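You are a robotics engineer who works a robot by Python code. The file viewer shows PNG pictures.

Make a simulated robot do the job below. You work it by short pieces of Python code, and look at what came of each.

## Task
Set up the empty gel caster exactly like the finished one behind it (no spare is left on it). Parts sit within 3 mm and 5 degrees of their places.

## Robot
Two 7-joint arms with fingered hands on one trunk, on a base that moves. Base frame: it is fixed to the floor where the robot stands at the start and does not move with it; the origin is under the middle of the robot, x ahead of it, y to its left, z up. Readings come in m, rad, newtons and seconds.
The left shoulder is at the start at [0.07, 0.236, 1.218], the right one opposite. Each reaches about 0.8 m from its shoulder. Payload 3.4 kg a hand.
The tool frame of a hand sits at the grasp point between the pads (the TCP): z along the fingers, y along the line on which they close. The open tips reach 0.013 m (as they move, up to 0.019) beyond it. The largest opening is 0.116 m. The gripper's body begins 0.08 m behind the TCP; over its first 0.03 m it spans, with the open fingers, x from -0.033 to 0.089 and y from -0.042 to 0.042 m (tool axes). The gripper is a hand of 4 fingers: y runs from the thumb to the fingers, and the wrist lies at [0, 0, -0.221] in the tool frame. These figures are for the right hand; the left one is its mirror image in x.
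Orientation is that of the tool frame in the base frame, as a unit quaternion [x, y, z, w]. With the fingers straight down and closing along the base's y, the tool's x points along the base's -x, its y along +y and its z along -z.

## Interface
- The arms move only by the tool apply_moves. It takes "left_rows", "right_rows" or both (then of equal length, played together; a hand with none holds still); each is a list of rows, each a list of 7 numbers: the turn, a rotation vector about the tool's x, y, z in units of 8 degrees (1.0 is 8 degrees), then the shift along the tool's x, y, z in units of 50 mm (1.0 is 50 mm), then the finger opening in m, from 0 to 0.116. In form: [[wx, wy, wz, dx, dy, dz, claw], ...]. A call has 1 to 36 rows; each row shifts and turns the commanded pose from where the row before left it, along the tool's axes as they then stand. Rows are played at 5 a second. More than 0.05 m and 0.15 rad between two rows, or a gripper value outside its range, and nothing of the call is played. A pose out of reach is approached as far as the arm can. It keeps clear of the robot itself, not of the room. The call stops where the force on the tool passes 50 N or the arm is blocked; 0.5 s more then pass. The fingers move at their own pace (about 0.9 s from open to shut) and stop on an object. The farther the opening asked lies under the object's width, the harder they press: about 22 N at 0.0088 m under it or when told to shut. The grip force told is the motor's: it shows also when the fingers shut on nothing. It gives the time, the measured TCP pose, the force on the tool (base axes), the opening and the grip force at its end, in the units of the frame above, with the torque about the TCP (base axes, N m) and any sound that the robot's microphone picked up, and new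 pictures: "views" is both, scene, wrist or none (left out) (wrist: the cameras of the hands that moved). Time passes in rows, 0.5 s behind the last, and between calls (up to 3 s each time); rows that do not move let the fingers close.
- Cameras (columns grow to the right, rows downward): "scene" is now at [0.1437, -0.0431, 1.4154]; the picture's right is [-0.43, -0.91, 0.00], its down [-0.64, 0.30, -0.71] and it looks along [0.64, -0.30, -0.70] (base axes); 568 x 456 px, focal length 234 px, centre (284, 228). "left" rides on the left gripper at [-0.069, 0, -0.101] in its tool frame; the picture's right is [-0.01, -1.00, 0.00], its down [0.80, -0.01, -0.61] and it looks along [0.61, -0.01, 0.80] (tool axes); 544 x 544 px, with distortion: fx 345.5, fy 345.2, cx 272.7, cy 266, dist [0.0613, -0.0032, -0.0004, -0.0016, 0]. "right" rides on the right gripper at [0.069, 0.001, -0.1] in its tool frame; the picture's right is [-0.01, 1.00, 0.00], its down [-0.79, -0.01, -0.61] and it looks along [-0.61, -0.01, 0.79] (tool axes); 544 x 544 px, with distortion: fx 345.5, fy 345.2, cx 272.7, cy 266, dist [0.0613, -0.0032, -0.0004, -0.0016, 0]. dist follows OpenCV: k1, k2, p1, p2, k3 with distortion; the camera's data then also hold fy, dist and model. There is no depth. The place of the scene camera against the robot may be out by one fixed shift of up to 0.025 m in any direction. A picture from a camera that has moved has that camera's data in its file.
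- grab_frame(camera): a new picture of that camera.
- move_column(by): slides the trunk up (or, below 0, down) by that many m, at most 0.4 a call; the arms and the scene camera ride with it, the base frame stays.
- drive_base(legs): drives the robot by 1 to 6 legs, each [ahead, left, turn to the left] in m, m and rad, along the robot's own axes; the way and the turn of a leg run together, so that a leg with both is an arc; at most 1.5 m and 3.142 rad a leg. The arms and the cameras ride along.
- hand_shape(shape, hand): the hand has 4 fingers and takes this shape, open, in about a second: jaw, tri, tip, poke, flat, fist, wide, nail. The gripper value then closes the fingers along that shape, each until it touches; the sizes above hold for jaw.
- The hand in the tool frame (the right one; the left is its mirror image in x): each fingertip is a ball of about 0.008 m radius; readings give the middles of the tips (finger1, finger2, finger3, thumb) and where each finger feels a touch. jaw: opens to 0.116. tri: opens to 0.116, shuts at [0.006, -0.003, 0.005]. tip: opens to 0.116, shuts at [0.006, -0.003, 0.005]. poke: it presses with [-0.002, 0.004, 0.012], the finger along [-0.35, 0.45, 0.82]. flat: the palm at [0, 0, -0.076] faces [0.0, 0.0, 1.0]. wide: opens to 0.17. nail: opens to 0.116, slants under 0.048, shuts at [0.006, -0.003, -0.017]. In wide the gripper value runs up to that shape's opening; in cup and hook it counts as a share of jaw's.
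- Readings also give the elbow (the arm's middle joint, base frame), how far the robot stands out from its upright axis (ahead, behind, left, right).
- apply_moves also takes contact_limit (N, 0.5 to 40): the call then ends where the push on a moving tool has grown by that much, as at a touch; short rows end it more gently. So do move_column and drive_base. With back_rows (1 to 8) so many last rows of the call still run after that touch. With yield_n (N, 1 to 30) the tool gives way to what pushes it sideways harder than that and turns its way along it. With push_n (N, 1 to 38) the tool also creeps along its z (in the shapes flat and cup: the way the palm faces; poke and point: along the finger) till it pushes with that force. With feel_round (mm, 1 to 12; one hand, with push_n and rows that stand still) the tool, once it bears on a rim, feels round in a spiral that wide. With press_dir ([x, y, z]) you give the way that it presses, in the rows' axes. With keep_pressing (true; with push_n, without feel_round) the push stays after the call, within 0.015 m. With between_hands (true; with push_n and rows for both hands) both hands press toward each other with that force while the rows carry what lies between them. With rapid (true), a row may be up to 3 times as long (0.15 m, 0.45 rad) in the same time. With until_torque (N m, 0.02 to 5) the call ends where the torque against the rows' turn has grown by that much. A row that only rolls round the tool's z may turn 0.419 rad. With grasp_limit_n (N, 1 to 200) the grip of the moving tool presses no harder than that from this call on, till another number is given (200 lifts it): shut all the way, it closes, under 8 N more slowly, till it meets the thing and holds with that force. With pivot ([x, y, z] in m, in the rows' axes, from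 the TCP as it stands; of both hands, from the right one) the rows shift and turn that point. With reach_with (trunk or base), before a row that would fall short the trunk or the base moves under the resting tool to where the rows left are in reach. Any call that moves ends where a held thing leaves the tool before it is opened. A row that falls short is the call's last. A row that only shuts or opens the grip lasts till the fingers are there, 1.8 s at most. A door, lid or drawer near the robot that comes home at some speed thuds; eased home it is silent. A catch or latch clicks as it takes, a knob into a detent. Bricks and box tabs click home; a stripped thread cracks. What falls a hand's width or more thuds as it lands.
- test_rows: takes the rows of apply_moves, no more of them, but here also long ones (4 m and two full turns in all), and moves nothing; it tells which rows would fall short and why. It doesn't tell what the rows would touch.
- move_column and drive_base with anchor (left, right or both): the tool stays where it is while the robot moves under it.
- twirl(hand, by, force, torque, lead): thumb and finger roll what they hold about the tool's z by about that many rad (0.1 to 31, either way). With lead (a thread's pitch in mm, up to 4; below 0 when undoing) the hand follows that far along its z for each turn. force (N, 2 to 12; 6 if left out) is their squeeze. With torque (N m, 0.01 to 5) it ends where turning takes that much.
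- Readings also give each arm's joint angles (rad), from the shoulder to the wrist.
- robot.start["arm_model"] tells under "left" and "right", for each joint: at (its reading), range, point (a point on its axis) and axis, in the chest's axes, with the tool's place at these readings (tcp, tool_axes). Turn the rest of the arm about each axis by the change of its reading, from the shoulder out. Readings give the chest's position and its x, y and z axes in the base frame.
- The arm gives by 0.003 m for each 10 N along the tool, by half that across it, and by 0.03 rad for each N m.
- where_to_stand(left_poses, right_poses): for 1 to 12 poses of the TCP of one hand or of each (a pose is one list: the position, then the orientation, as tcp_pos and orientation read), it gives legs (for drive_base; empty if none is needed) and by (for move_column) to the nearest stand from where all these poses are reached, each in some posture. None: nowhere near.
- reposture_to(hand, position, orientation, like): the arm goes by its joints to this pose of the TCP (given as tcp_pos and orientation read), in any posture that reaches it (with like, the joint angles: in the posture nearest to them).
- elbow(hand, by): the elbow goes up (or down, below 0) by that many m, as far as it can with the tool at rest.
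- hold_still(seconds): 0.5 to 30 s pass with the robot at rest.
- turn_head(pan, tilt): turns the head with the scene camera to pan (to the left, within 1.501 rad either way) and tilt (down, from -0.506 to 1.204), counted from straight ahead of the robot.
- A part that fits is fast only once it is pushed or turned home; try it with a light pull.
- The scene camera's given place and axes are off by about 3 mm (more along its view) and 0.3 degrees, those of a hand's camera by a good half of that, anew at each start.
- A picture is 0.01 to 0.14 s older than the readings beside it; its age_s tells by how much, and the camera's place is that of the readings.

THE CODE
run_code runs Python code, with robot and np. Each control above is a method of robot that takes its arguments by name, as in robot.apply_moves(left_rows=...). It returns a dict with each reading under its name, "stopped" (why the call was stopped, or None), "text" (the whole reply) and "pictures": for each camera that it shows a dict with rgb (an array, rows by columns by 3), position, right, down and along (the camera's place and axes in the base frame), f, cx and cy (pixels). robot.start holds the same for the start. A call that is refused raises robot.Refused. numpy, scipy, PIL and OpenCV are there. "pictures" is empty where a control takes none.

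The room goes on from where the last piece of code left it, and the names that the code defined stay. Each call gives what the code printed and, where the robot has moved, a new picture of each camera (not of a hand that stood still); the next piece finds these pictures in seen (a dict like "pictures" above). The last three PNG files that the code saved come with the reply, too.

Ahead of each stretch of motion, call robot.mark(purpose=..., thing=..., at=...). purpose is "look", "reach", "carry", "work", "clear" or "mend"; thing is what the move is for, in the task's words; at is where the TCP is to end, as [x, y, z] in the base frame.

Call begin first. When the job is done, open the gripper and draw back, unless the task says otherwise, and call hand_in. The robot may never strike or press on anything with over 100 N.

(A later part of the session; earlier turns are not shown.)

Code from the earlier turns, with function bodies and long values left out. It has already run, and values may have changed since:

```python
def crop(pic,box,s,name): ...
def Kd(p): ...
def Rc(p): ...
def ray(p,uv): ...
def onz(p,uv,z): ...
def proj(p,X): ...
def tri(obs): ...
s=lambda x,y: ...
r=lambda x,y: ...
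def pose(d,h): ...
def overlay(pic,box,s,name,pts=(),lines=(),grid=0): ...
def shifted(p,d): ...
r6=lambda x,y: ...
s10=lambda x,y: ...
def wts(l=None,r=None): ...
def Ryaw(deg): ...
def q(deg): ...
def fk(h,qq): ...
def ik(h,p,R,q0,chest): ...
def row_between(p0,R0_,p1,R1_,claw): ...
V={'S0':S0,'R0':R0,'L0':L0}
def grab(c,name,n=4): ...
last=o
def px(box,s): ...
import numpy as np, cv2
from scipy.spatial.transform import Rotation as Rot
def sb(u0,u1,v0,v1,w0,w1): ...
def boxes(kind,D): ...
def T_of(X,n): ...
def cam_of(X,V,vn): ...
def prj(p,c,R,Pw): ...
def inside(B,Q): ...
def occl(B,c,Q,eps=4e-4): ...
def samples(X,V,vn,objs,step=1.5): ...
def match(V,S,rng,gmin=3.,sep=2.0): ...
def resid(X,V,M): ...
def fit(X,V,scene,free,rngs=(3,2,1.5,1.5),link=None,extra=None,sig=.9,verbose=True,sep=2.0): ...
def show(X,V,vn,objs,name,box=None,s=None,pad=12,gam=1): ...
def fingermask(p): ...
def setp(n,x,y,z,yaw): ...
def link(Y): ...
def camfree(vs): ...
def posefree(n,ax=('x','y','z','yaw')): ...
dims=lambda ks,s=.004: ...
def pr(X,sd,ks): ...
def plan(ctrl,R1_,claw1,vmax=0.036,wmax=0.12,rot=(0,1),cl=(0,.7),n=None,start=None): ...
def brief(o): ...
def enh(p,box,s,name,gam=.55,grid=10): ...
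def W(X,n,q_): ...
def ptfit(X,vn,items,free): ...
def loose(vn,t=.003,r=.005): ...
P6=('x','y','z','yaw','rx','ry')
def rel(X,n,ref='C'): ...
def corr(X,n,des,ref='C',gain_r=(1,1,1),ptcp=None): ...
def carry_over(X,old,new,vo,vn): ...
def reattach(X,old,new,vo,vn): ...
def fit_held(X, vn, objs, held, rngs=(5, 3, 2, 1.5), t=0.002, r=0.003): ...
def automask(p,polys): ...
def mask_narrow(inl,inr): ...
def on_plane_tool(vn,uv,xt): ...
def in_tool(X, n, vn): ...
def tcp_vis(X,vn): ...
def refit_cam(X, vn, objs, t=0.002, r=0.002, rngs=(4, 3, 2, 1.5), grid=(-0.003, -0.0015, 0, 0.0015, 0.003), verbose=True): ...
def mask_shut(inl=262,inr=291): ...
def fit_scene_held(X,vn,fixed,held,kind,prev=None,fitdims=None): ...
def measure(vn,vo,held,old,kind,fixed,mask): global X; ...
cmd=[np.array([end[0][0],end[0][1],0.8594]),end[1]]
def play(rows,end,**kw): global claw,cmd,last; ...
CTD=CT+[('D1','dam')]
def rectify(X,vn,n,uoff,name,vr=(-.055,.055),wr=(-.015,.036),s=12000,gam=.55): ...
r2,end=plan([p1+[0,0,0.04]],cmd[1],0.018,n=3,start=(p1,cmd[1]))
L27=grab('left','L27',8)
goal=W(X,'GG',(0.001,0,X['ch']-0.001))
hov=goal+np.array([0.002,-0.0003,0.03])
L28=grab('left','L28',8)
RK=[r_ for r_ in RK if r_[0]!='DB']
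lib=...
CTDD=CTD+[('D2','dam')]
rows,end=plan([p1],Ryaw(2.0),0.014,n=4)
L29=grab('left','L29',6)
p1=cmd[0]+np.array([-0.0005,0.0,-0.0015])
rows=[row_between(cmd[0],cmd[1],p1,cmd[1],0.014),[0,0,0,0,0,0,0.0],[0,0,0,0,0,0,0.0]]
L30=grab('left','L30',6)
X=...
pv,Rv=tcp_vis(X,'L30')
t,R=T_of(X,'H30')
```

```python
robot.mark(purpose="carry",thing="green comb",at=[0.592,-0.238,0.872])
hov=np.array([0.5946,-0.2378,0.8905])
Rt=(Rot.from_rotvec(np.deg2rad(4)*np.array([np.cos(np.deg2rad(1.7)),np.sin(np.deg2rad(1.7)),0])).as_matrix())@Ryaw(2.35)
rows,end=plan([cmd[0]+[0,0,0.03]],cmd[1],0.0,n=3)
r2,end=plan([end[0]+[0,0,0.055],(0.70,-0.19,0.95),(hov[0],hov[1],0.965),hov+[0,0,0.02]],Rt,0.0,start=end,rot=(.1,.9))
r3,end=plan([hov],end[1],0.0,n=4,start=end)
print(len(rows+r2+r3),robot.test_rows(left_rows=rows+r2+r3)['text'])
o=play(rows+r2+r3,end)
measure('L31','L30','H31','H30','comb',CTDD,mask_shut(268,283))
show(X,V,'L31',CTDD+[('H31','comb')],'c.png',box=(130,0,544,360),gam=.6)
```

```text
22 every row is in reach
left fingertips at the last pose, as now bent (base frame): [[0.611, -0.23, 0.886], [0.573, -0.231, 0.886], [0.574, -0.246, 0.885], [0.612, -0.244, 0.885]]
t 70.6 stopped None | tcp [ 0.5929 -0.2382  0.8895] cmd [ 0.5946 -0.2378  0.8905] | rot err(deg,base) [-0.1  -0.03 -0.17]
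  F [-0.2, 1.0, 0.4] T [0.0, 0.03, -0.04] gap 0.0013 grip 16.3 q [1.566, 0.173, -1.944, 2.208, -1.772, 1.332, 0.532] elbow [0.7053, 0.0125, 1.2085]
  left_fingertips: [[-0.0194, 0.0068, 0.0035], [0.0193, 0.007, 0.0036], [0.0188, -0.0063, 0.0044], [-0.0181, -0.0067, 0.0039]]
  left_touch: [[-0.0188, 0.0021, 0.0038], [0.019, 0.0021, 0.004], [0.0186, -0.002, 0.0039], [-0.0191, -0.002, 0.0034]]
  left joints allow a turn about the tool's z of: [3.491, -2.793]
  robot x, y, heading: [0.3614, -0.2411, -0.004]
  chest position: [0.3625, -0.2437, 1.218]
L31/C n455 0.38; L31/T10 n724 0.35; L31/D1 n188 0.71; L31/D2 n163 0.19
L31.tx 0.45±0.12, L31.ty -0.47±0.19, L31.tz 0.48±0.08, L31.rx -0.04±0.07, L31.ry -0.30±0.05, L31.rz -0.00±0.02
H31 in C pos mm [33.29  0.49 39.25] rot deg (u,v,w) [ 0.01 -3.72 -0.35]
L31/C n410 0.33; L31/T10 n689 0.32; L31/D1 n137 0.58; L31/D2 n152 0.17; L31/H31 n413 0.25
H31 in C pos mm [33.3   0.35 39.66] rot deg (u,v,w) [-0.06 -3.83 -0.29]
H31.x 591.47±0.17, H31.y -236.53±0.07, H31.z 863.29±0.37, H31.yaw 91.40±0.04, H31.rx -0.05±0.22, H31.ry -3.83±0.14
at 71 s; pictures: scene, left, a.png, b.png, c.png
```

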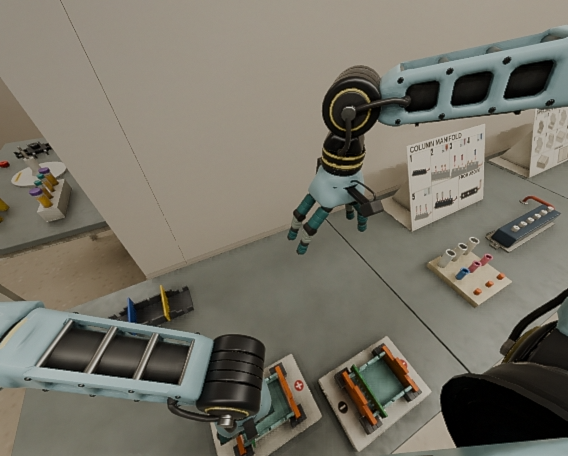

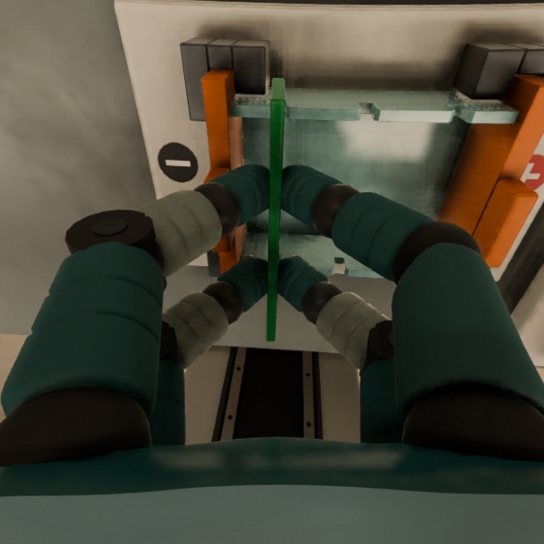

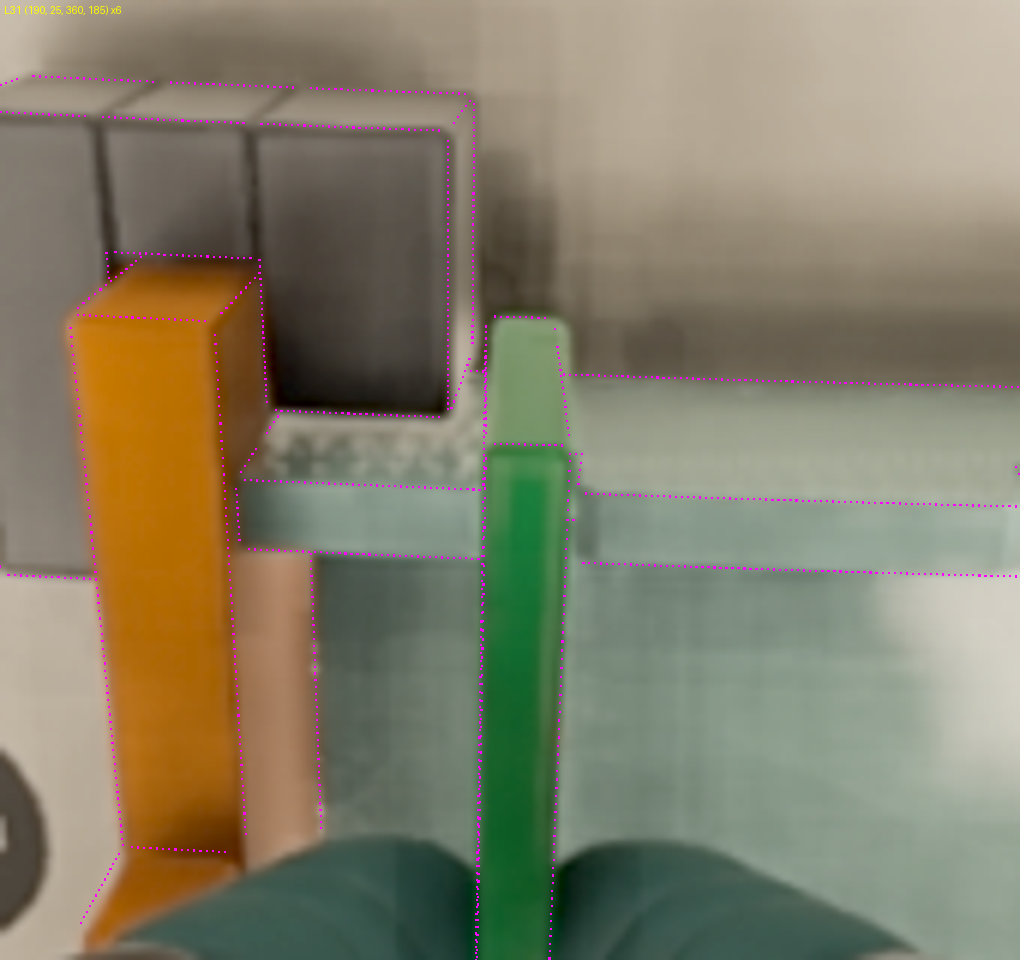

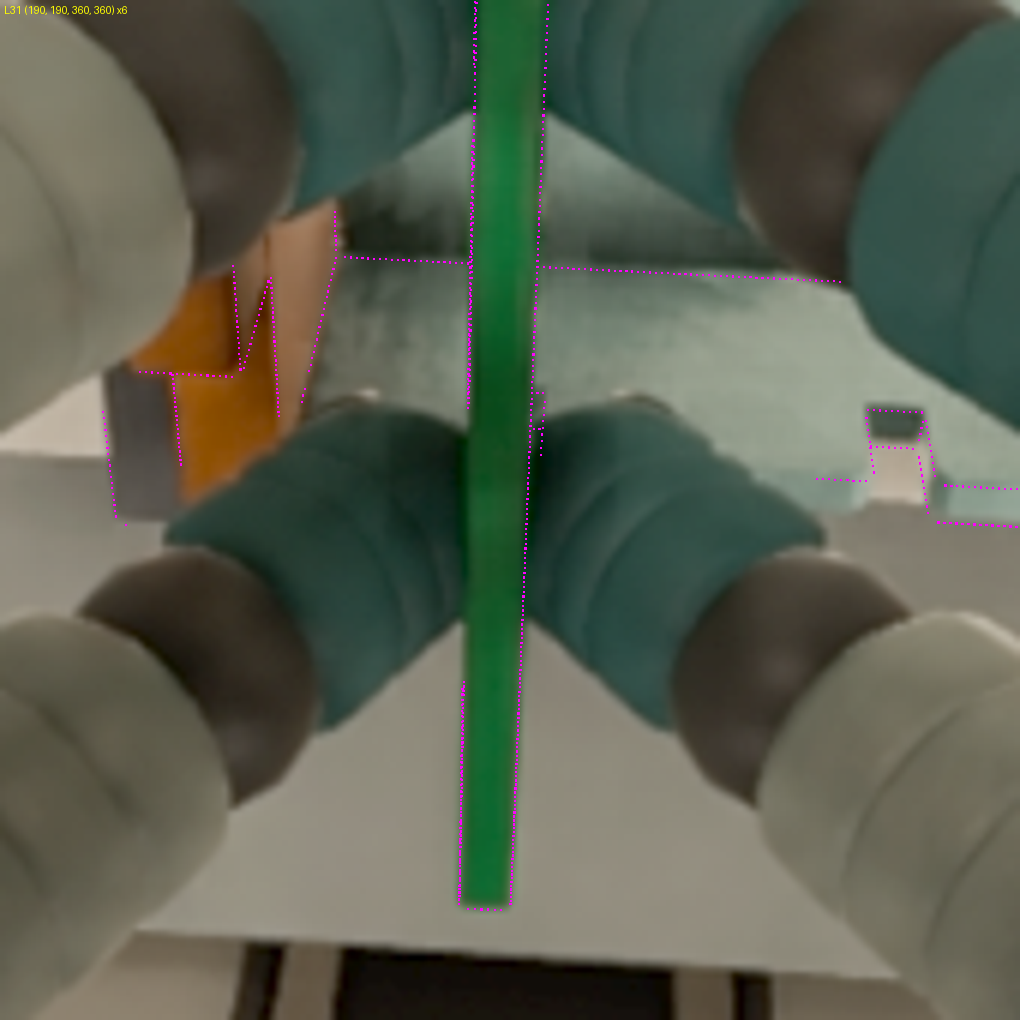

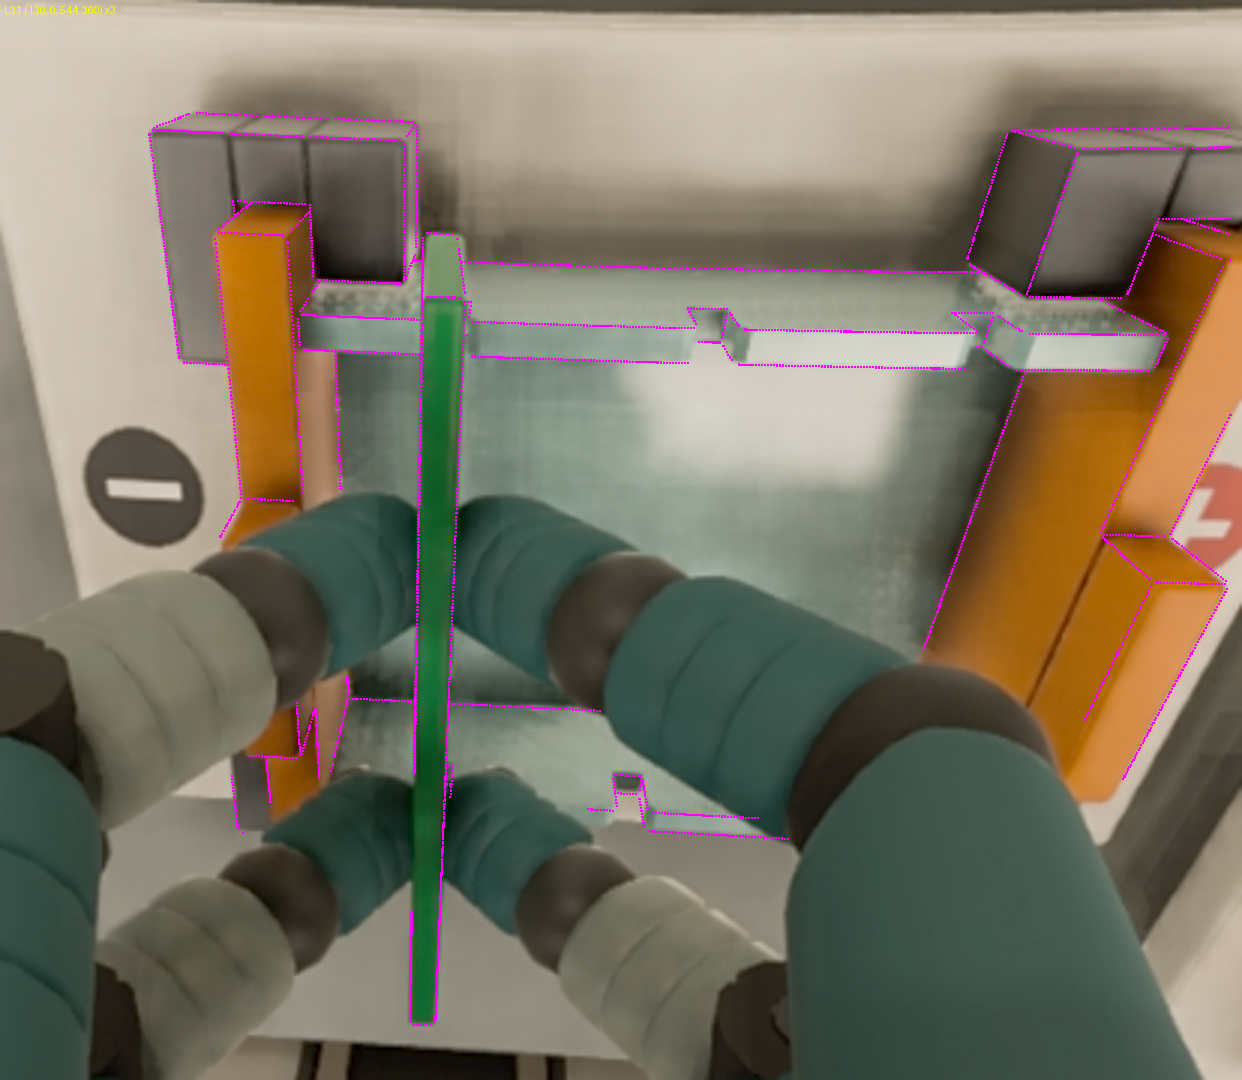

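```python
def comb_move(X,n,des,tilt,real_du=0.,real_tilt=None):
    t,R=T_of(X,n);tc,Rc_=T_of(X,'C');t=t+Rc_@np.array([real_du,0,0])
    w=Rot.from_matrix(Rc_.T@R).as_rotvec().copy()
    if real_tilt is not None: w[1]=np.deg2rad(real_tilt)
    dw=np.array([0,np.deg2rad(tilt)-w[1],-w[2]]);dR=Rot.from_rotvec(Rc_@dw).as_matrix()
    pa=pose(last,'left')[0];dp=tc+Rc_@np.array(des)+dR@(pa-t)-pa;print('shift',dp*1000,'turn',np.rad2deg(dw));return cmd[0]+dp,dR@cmd[1]
p1,R1_=comb_move(X,'H31',(0.0326,0.0003,0.0305),-4.0,-0.0005,-2.9)
rows,end=plan([(p1[0],p1[1],p1[2]+0.005),p1],R1_,0.0,n=4,rot=(0,.6))
o=play(rows,end,contact_limit=3)
def bottom_check(vn,n):
    # green pixels' middle along the near end face and the top
    p=V[vn];im=p['f32'];g=(im[...,1]-0.5*(im[...,0]+im[...,2]))/(im.sum(2)+30)
    c,R=cam_of(X,V,vn)
    for w_ in(0.003,0.008,0.015,0.024):
        uv=prj(p,c,R,W(X,n,[(0,-X['cl'],w_)]))[0];v=int(round(uv[1]));row=g[v,262:293];b=np.median(np.r_[row[:5],row[-5:]]);wt=np.clip(row-b-0.25*(row.max()-b),0,None)
        print('w',w_,'model u',uv[0].round(2),'seen',((wt*np.arange(262,293)).sum()/wt.sum()).round(2))
measure('L32','L31','H32','H31','comb',CTDD,mask_shut(268,283));bottom_check('L32','H32')
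enh(V['L32'],(250,65,310,135),14,'c.png',gam=.7,grid=5)
```

```text
shift [ 0.0749 -0.6937 -9.1926] turn [ 0.     -1.1     0.2916]
t 71.7 stopped None | tcp [ 0.5931 -0.2384  0.8808] cmd [ 0.5947 -0.2385  0.8813] | rot err(deg,base) [-0.39 -0.3   0.1 ]
  F [0.1, -0.1, 0.0] T [-0.04, 0.01, 0.01] gap 0.0013 grip 16.0 q [1.552, 0.148, -1.963, 2.182, -1.785, 1.335, 0.546] elbow [0.7046, 0.0058, 1.2045]
  left_fingertips: [[-0.0194, 0.0068, 0.0035], [0.0193, 0.007, 0.0036], [0.0188, -0.0063, 0.0044], [-0.0181, -0.0067, 0.0039]]
  left_touch: [[-0.0191, 0.002, 0.0039], [0.0188, 0.002, 0.004], [0.0197, -0.0017, 0.0039], [-0.019, -0.0016, 0.0049]]
  left joints allow a turn about the tool's z of: [3.491, -2.793]
  robot x, y, heading: [0.3614, -0.2411, -0.004]
  chest position: [0.3625, -0.2437, 1.218]
L32/C n458 0.41; L32/T10 n735 0.32; L32/D1 n89 0.76; L32/D2 n157 0.25
L32.tx -0.79±0.11, L32.ty 0.23±0.18, L32.tz 0.65±0.07, L32.rx -0.03±0.06, L32.ry -0.25±0.05, L32.rz 0.00±0.02
H32 in C pos mm [32.95  0.42 30.71] rot deg (u,v,w) [-0.5  -4.68  0.23]
L32/C n446 0.41; L32/T10 n699 0.29; L32/D1 n94 0.62; L32/D2 n148 0.23; L32/H32 n421 0.25
H32 in C pos mm [32.92  0.41 30.79] rot deg (u,v,w) [-0.49 -4.66  0.23]
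H32.x 591.42±0.17, H32.y -236.91±0.07, H32.z 854.41±0.38, H32.yaw 91.94±0.04, H32.rx -0.50±0.22, H32.ry -4.65±0.13
w 0.003 model u 276.29 seen 276.89
w 0.008 model u 276.48 seen 277.13
w 0.015 model u 276.78 seen 277.02
w 0.024 model u 277.22 seen 277.58
at 72 s; pictures: scene, left, a.png, b.png, c.png
```

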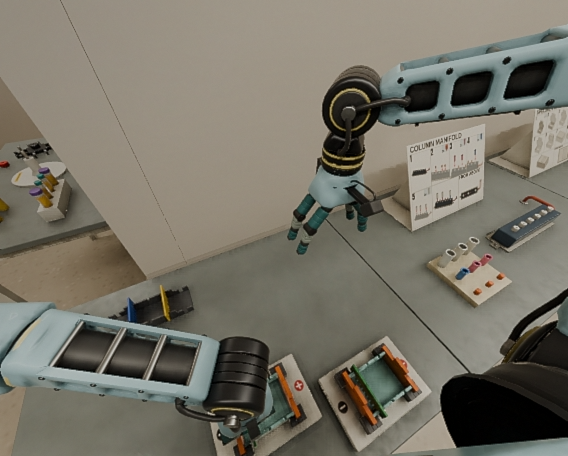

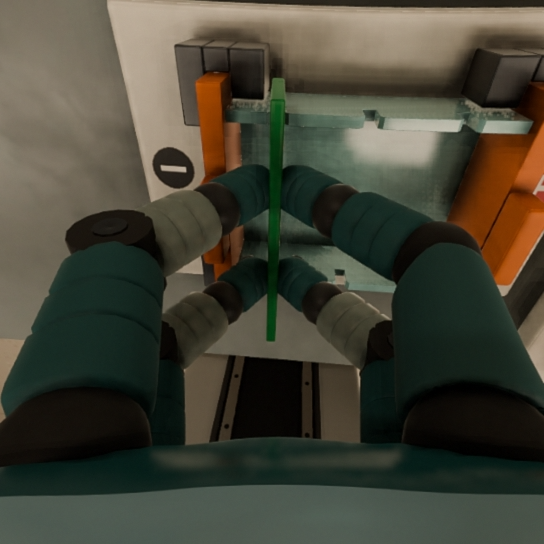

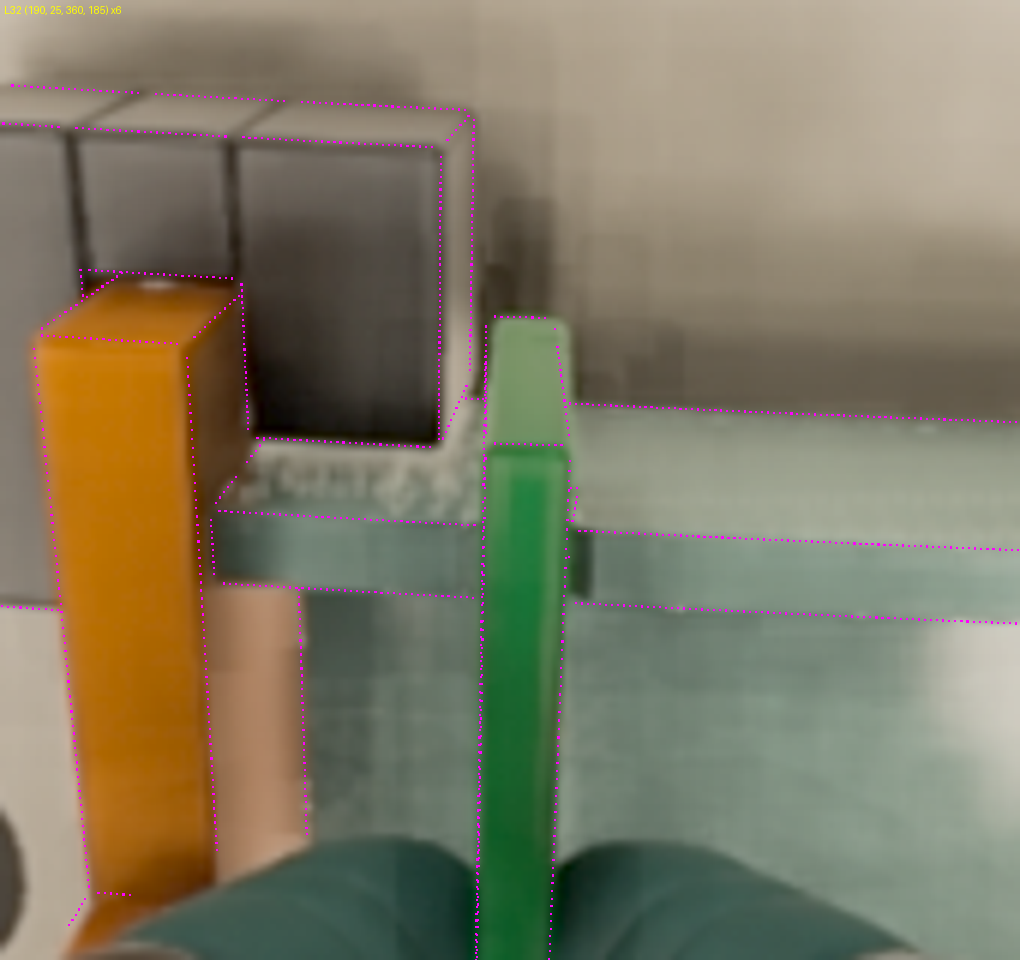

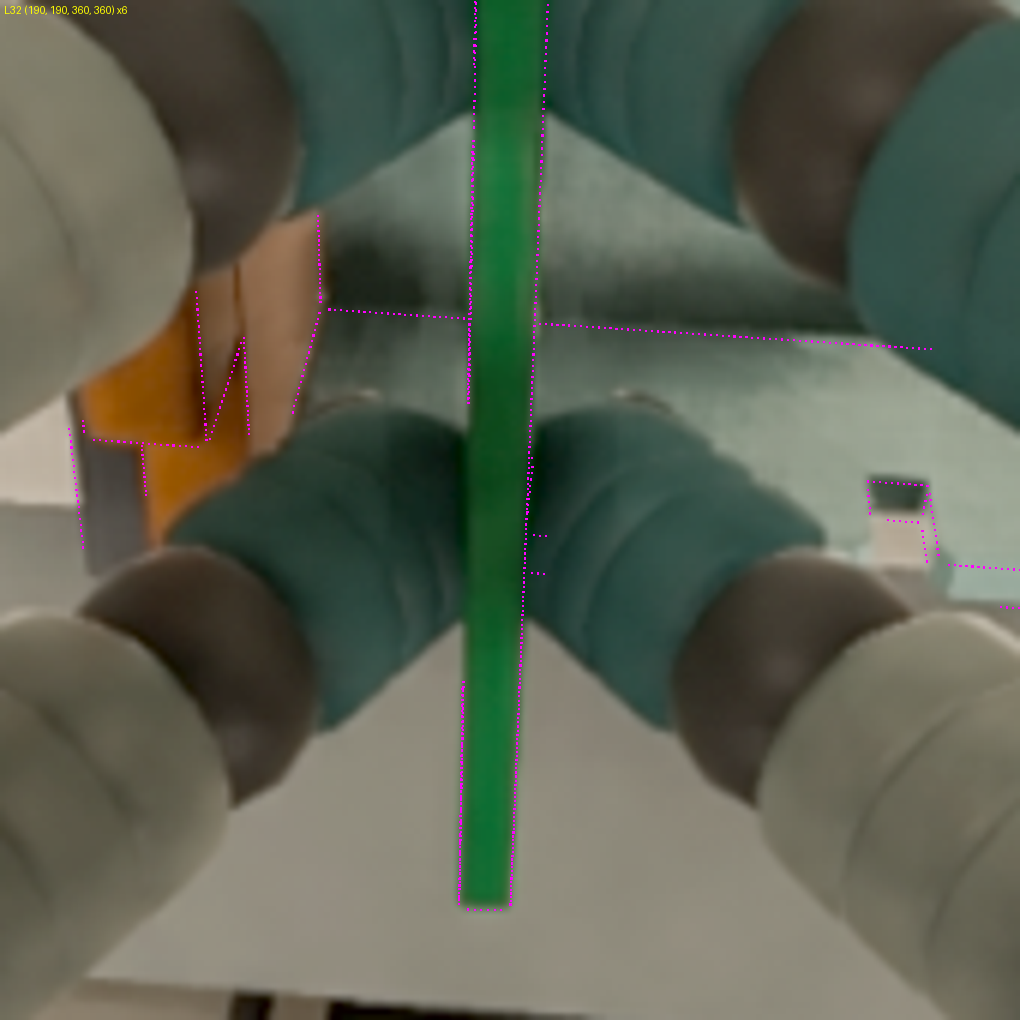

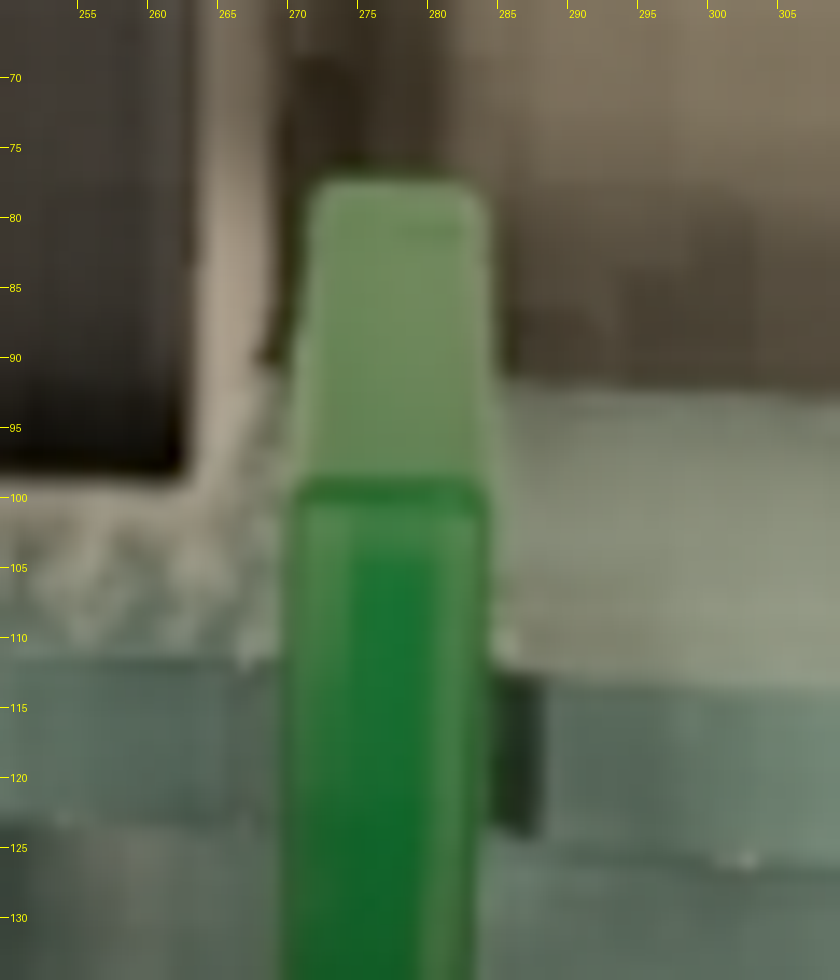

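```python
pv,Rv=tcp_vis(X,'L32');pT,RT_=pv,Rv
for n,uv,xt in [('tip',(250,187),-.019),('dip',(218,208),-.019),('mid',(183,230),-.019),('tip far',(255,275),.019),('dip far',(223,301),.019),('mid far',(195,322),.019)]:
    print(n,on_plane_tool('L32',uv,xt))
tc,Rc_=T_of(X,'C');td,Rd_=T_of(X,'D2')
lo=np.array([-.004,-.016,0.]);hi=np.array([.004,.016,X['dH']])
for dz in(0.006,0.008,0.009,0.010,0.011,0.0125):
    out=[]
    for yo in(0.0072,0.0105):
        for xs in(-.019,.019):
            s_=np.linspace(0,.022,45)[:,None];A=np.array([xs,yo-0.0009,0.0038])+s_*np.array([0,np.sin(np.deg2rad(36)),-np.cos(np.deg2rad(36))])
            Q=((A@Rv.T+pv-[0,0,dz])-td)@Rd_;out.append(np.linalg.norm(Q-np.clip(Q,lo,hi),axis=1).min()*1000)
    print('down',dz,'comb above seat',round(30.8-18.3-dz*1000,1),'axis-to-tab mm (gripped x2, opened x2)',np.round(out,1))
```

```text
tip [-19.       6.894    4.9768]
dip [-19.      15.6265  -9.6646]
mid [-19.      23.3864 -22.1424]
tip far [19.      6.0783  5.7339]
dip far [19.     17.1176 -9.3798]
mid far [ 19.      25.3872 -19.7229]
down 0.006 comb above seat 6.5 axis-to-tab mm (gripped x2, opened x2) [8.9 9.6 6.4 7.2]
down 0.008 comb above seat 4.5 axis-to-tab mm (gripped x2, opened x2) [7.9 8.7 5.4 6.4]
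down 0.009 comb above seat 3.5 axis-to-tab mm (gripped x2, opened x2) [7.4 8.2 4.9 6. ]
down 0.01 comb above seat 2.5 axis-to-tab mm (gripped x2, opened x2) [6.9 7.7 4.5 5.6]
down 0.011 comb above seat 1.5 axis-to-tab mm (gripped x2, opened x2) [6.4 7.3 4.  5.2]
down 0.0125 comb above seat 0.0 axis-to-tab mm (gripped x2, opened x2) [5.7 6.7 3.4 4.7]
at 72 s; pictures: none, as the robot has not moved
```

```python
p1=cmd[0]+np.array([0,0,-0.006])
rows,end=plan([p1],cmd[1],0.0,n=3)
r2,end=plan([p1+np.array([0,-0.0007,-0.0028])],cmd[1],0.0,n=2,start=end)
o=play(rows+r2+[[0]*7,[0]*7],end,contact_limit=3)
measure('L33','L32','H33','H32','comb',CTDD,mask_shut(268,283))
enh(V['L33'],(250,65,310,145),13,'c.png',gam=.7,grid=5)
```

```text
t 73.3 stopped None | tcp [ 0.5927 -0.2407  0.873 ] cmd [ 0.5947 -0.2392  0.8725] | rot err(deg,base) [-0.28 -0.06 -0.12]
  F [0.1, 2.5, 1.0] T [0.05, 0.03, -0.01] gap 0.0013 grip 15.2 q [1.532, 0.136, -1.983, 2.161, -1.803, 1.323, 0.545] elbow [0.7032, 0.0042, 1.1968]
  left_mean force: [0.08, 1.8, 0.33]
  left_fingertips: [[-0.0194, 0.0068, 0.0035], [0.0193, 0.007, 0.0036], [0.0188, -0.0063, 0.0044], [-0.0181, -0.0067, 0.0039]]
  left_touch: [[-0.0177, 0.0026, 0.0048], [0.019, 0.0014, 0.0037], [0.018, -0.0021, 0.0034], [-0.0185, -0.0018, 0.0037]]
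  left joints allow a turn about the tool's z of: [3.491, -2.793]
  robot x, y, heading: [0.3614, -0.2411, -0.004]
  chest position: [0.3625, -0.2433, 1.218]
L33/C n444 0.48; L33/T10 n633 0.30; L33/D1 n47 0.42; L33/D2 n148 0.30
L33.tx -0.60±0.10, L33.ty -0.27±0.18, L33.tz 0.06±0.07, L33.rx -0.04±0.07, L33.ry -0.51±0.04, L33.rz -0.17±0.02
H33 in C pos mm [32.05  0.96 20.64] rot deg (u,v,w) [-0.55 -4.89  0.09]
L33/C n385 0.46; L33/T10 n601 0.28; L33/D1 n30 0.31; L33/D2 n135 0.26; L33/H33 n434 0.26
H33 in C pos mm [31.98  0.95 20.71] rot deg (u,v,w) [-0.52 -4.87 -0.02]
H33.x 590.91±0.17, H33.y -237.87±0.07, H33.z 844.33±0.42, H33.yaw 91.68±0.05, H33.rx -0.52±0.23, H33.ry -4.87±0.13
at 73 s; pictures: scene, left, a.png, b.png, c.png
```

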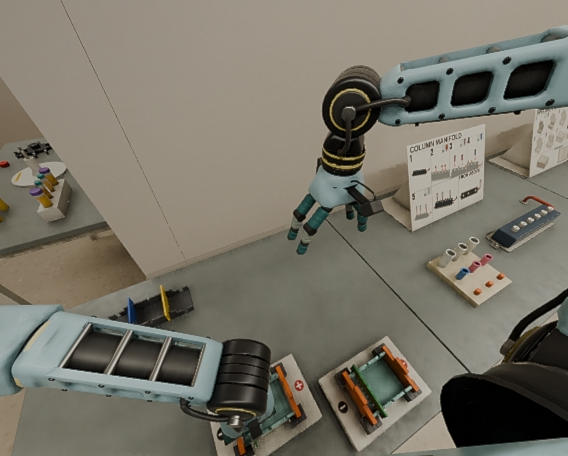

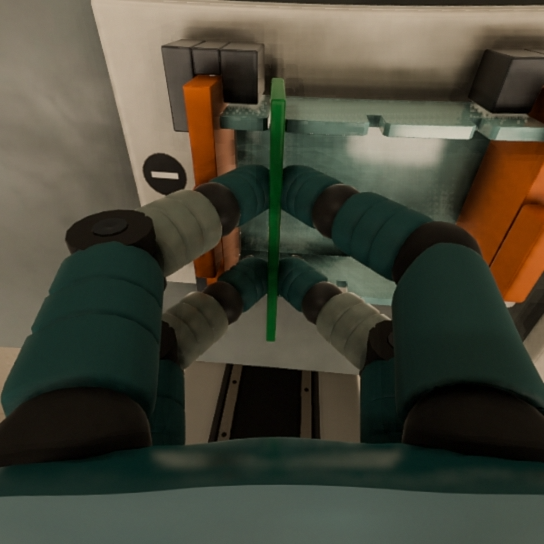

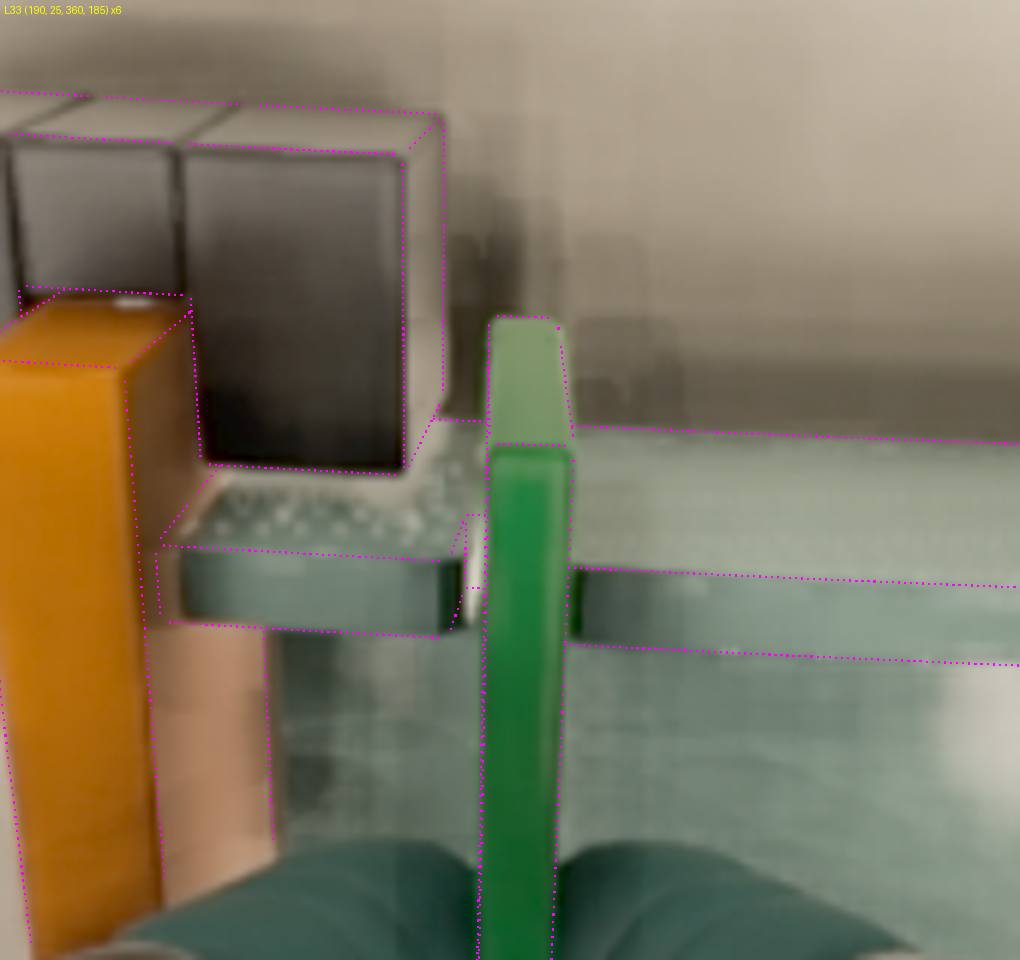

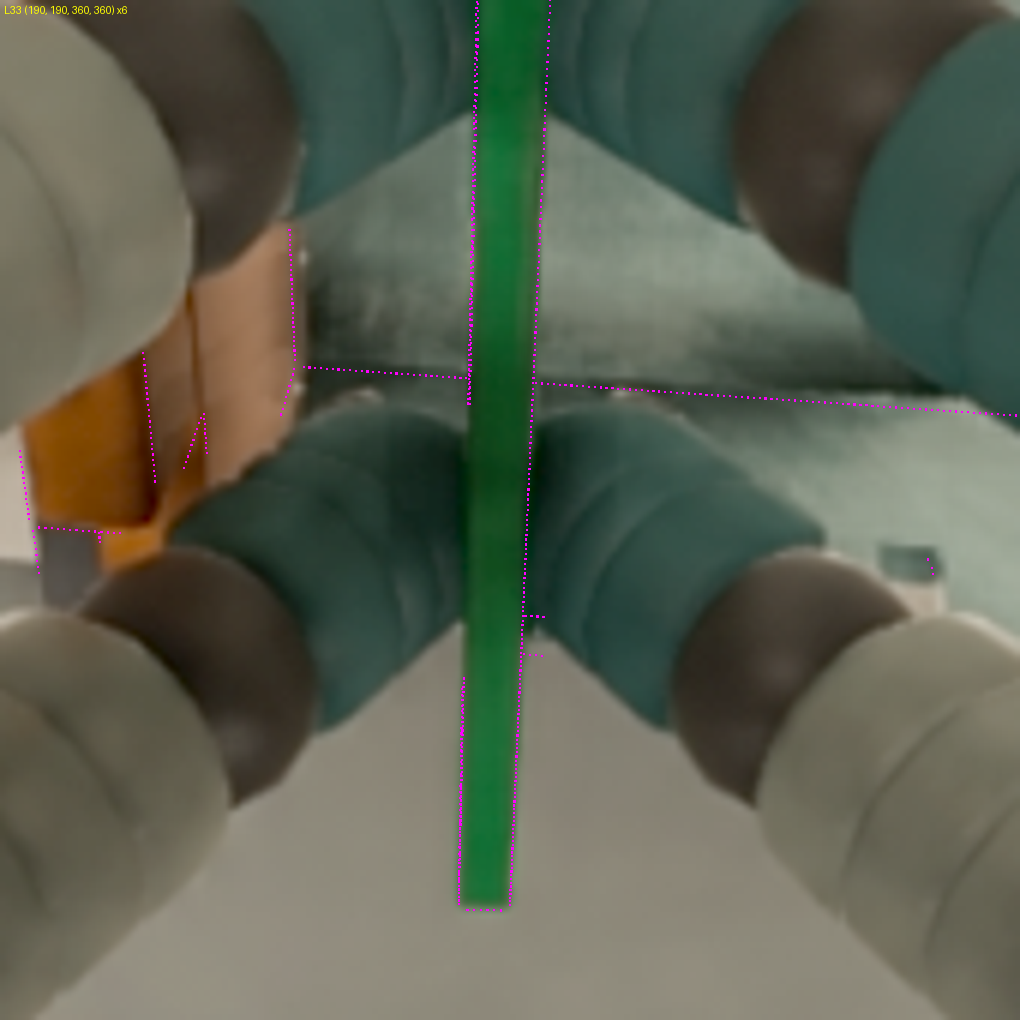

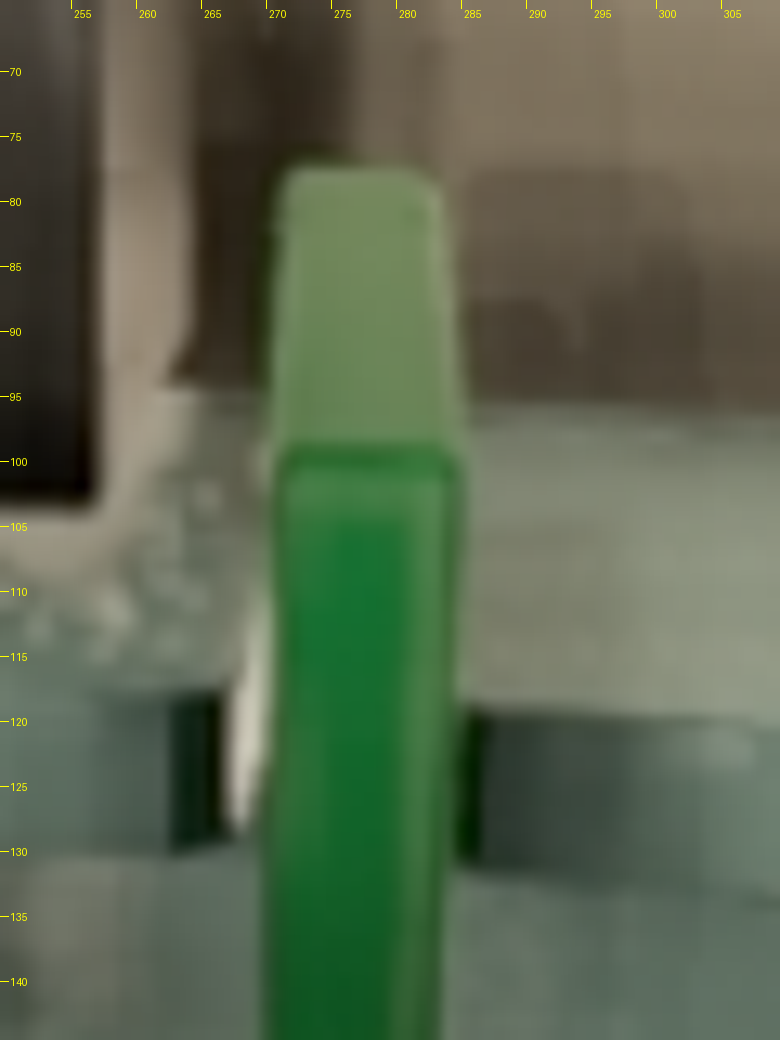

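```python
robot.mark(purpose="clear",thing="green comb",at=[0.595,-0.239,0.925])
rows=[[0,0,0,0,0,0,0.0058]];claw=0.0058
r2,end=plan([cmd[0]+[0,0.0004,0.014]],cmd[1],0.0058,n=3)
r3,end=plan([end[0]+[0,0.0,0.04]],Ryaw(2.0),0.05,n=3,start=end,cl=(0.2,1))
o=play(rows+r2+r3,end)
L34=grab('left','L34',10)
L34['mask']=mask_narrow(215,335)|fingermask(L34)
X.update({'G.x':X['H33.x'],'G.y':X['H33.y']-.0005,'G.z':X['C.z']+.0188,'G.yaw':X['C.yaw'],'G.ry':0,'G.rx':0})
X['T10.y']-=0.0007
ALL=CTDD+[('G','comb')]
show(X,V,'L34',ALL,'a.png',box=(120,0,544,330),gam=.7)
enh(L34,(120,0,544,330),3,'b.png',gam=.7,grid=20)
```

```text
t 75.7 stopped None | tcp [ 0.5927 -0.2396  0.926 ] cmd [ 0.5947 -0.2388  0.9265] | rot err(deg,base) [-0.23 -0.12  0.06]
  F [0.8, 0.4, -0.8] T [0.02, -0.06, 0.03] gap 0.0493 grip 0.1 q [1.635, 0.253, -1.868, 2.304, -1.719, 1.318, 0.527] elbow [0.7022, 0.0369, 1.2277]
  left_fingertips: [[-0.0184, 0.0322, 0.0052], [0.0188, 0.0335, 0.0041], [0.0189, -0.0321, 0.0046], [-0.0186, -0.0331, 0.0038]]
  left joints allow a turn about the tool's z of: [3.491, -2.443]
  robot x, y, heading: [0.3614, -0.2411, -0.004]
  chest position: [0.3639, -0.2428, 1.2169]
at 76 s; pictures: scene, left, a.png, b.png
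```

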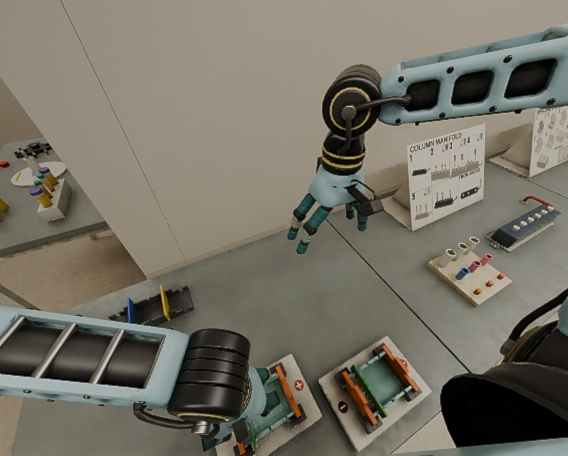

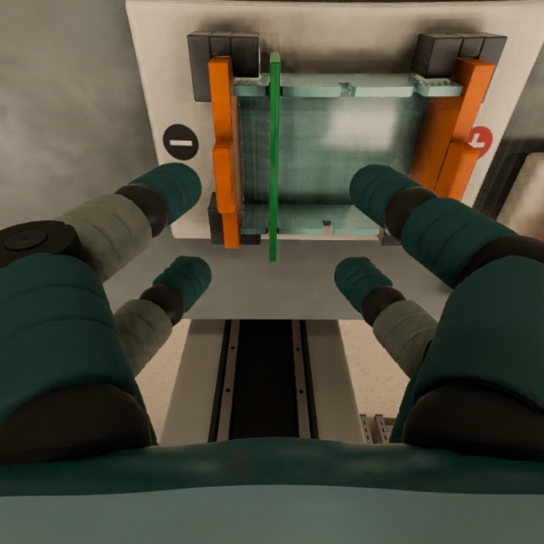

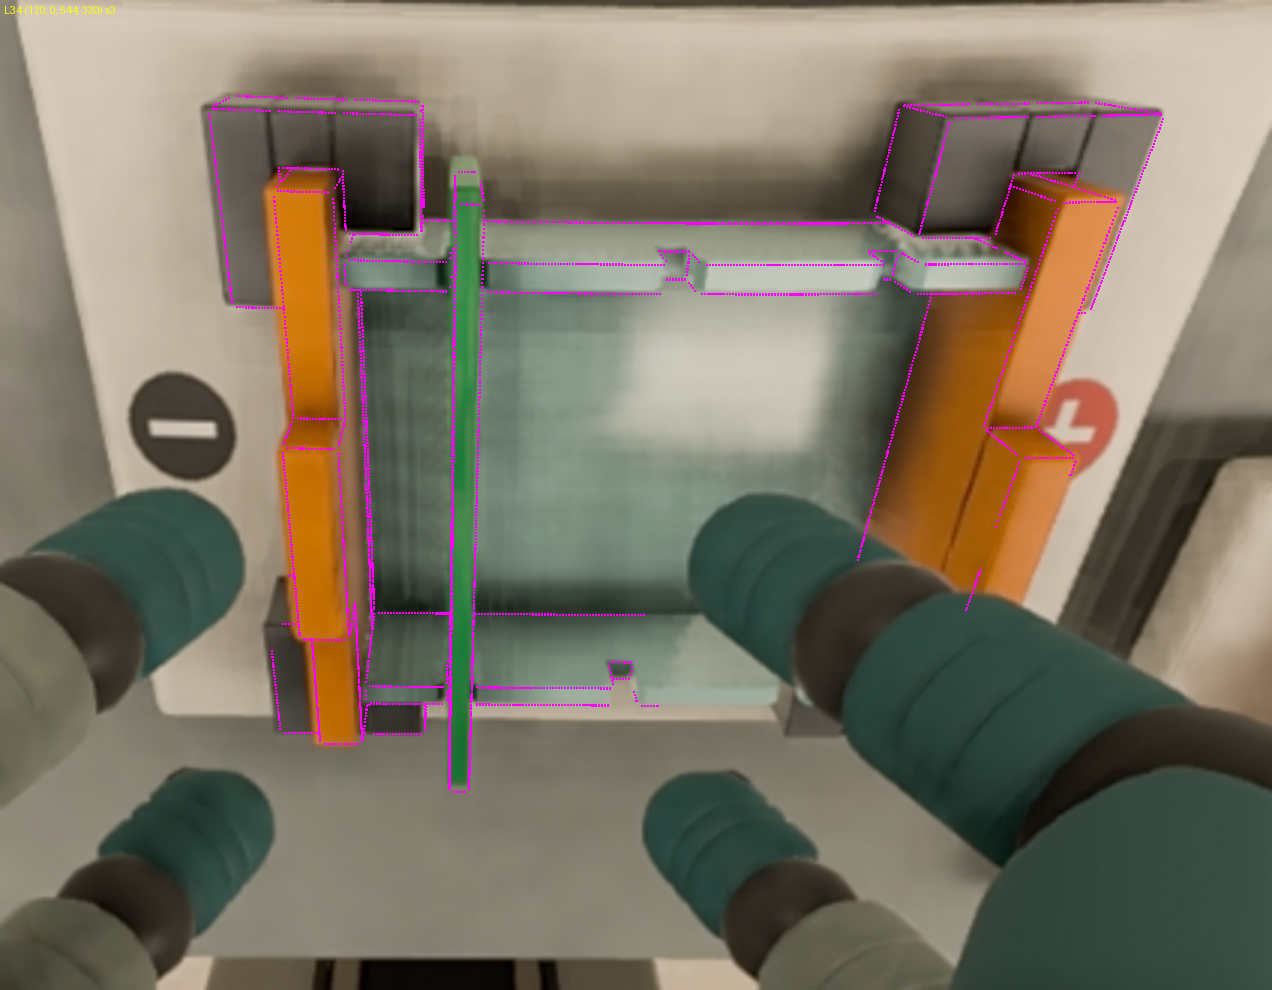

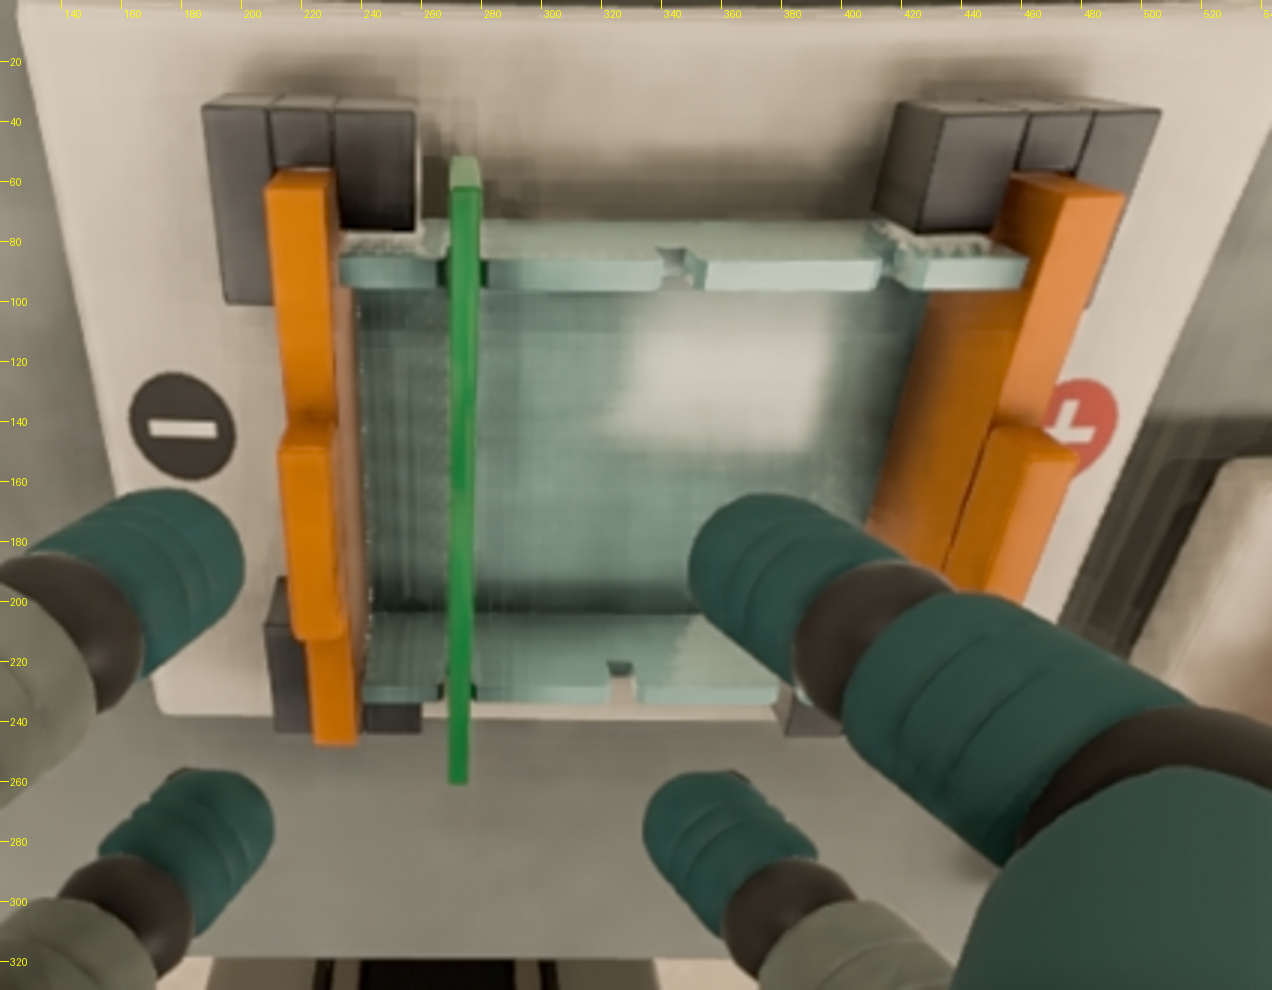

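```python
L34['mask']=automask(None,[[(0,240),(20,222),(60,215),(112,190),(130,180),(165,160),(190,163),(204,185),(200,205),(168,232),(140,270),(115,290),(118,312),(150,283),(178,253),(208,256),(215,280),(185,318),(135,375),(160,435),(390,435),(410,378),(362,322),(332,282),(335,257),(360,253),(385,275),(430,310),(440,290),(400,255),(380,228),(346,196),(350,170),(372,161),(400,168),(440,193),(480,205),(544,245),(544,544),(0,544)]])
X['G.x']+=0.0016
X=refit_cam(X,'L34',CTDD)
f={**loose('L34',.002,.002),**posefree('T10',('x','y','yaw')),**posefree('G',P6),**posefree('D1',P6),**posefree('D2',P6)}
for n in('G','D1','D2'):
    for a in 'xyz': f[n+'.'+a]=(None,.003)
    for a in('rx','ry'): f[n+'.'+a]=(0,.04)
X,sd=fit(X,V,{'L34':ALL},f,rngs=(4,3,2,1.5,1.2))
for n in('T10','D1','D2','G'): rel(X,n)
pr(X,sd,['G.'+a for a in P6])
show(X,V,'L34',ALL,'a.png',box=(180,20,340,280),gam=.7);show(X,V,'L34',ALL,'b.png',box=(370,20,520,220),gam=.7)
```

```text
L34/C n475 0.27; L34/T10 n721 0.33; L34/D1 n56 0.61; L34/D2 n265 0.26
L34.tx -0.78±0.15, L34.ty -1.46±0.21, L34.tz -0.91±0.11, L34.rx 0.12±0.06, L34.ry -0.08±0.05, L34.rz -0.15±0.02
L34/C n435 0.28; L34/T10 n673 0.24; L34/D1 n155 0.17; L34/D2 n330 0.18; L34/G n395 0.15
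T10 in C pos mm [-0.75  0.3   0.  ] rot deg (u,v,w) [0.   0.   0.09]
D1 in C pos mm [-54.23  -0.42   2.4 ] rot deg (u,v,w) [-0.97 -0.22 -0.22]
D2 in C pos mm [55.02  0.2   0.97] rot deg (u,v,w) [ 0.55 -0.79 -0.01]
G in C pos mm [30.86 -0.57 18.74] rot deg (u,v,w) [-0.01  0.13  0.04]
G.x 592.46±0.24, G.y -238.95±0.08, G.z 842.36±0.65, G.yaw 91.73±0.06, G.rx -0.01±0.38, G.ry 0.13±0.17
at 76 s; pictures: a.png, b.png
```

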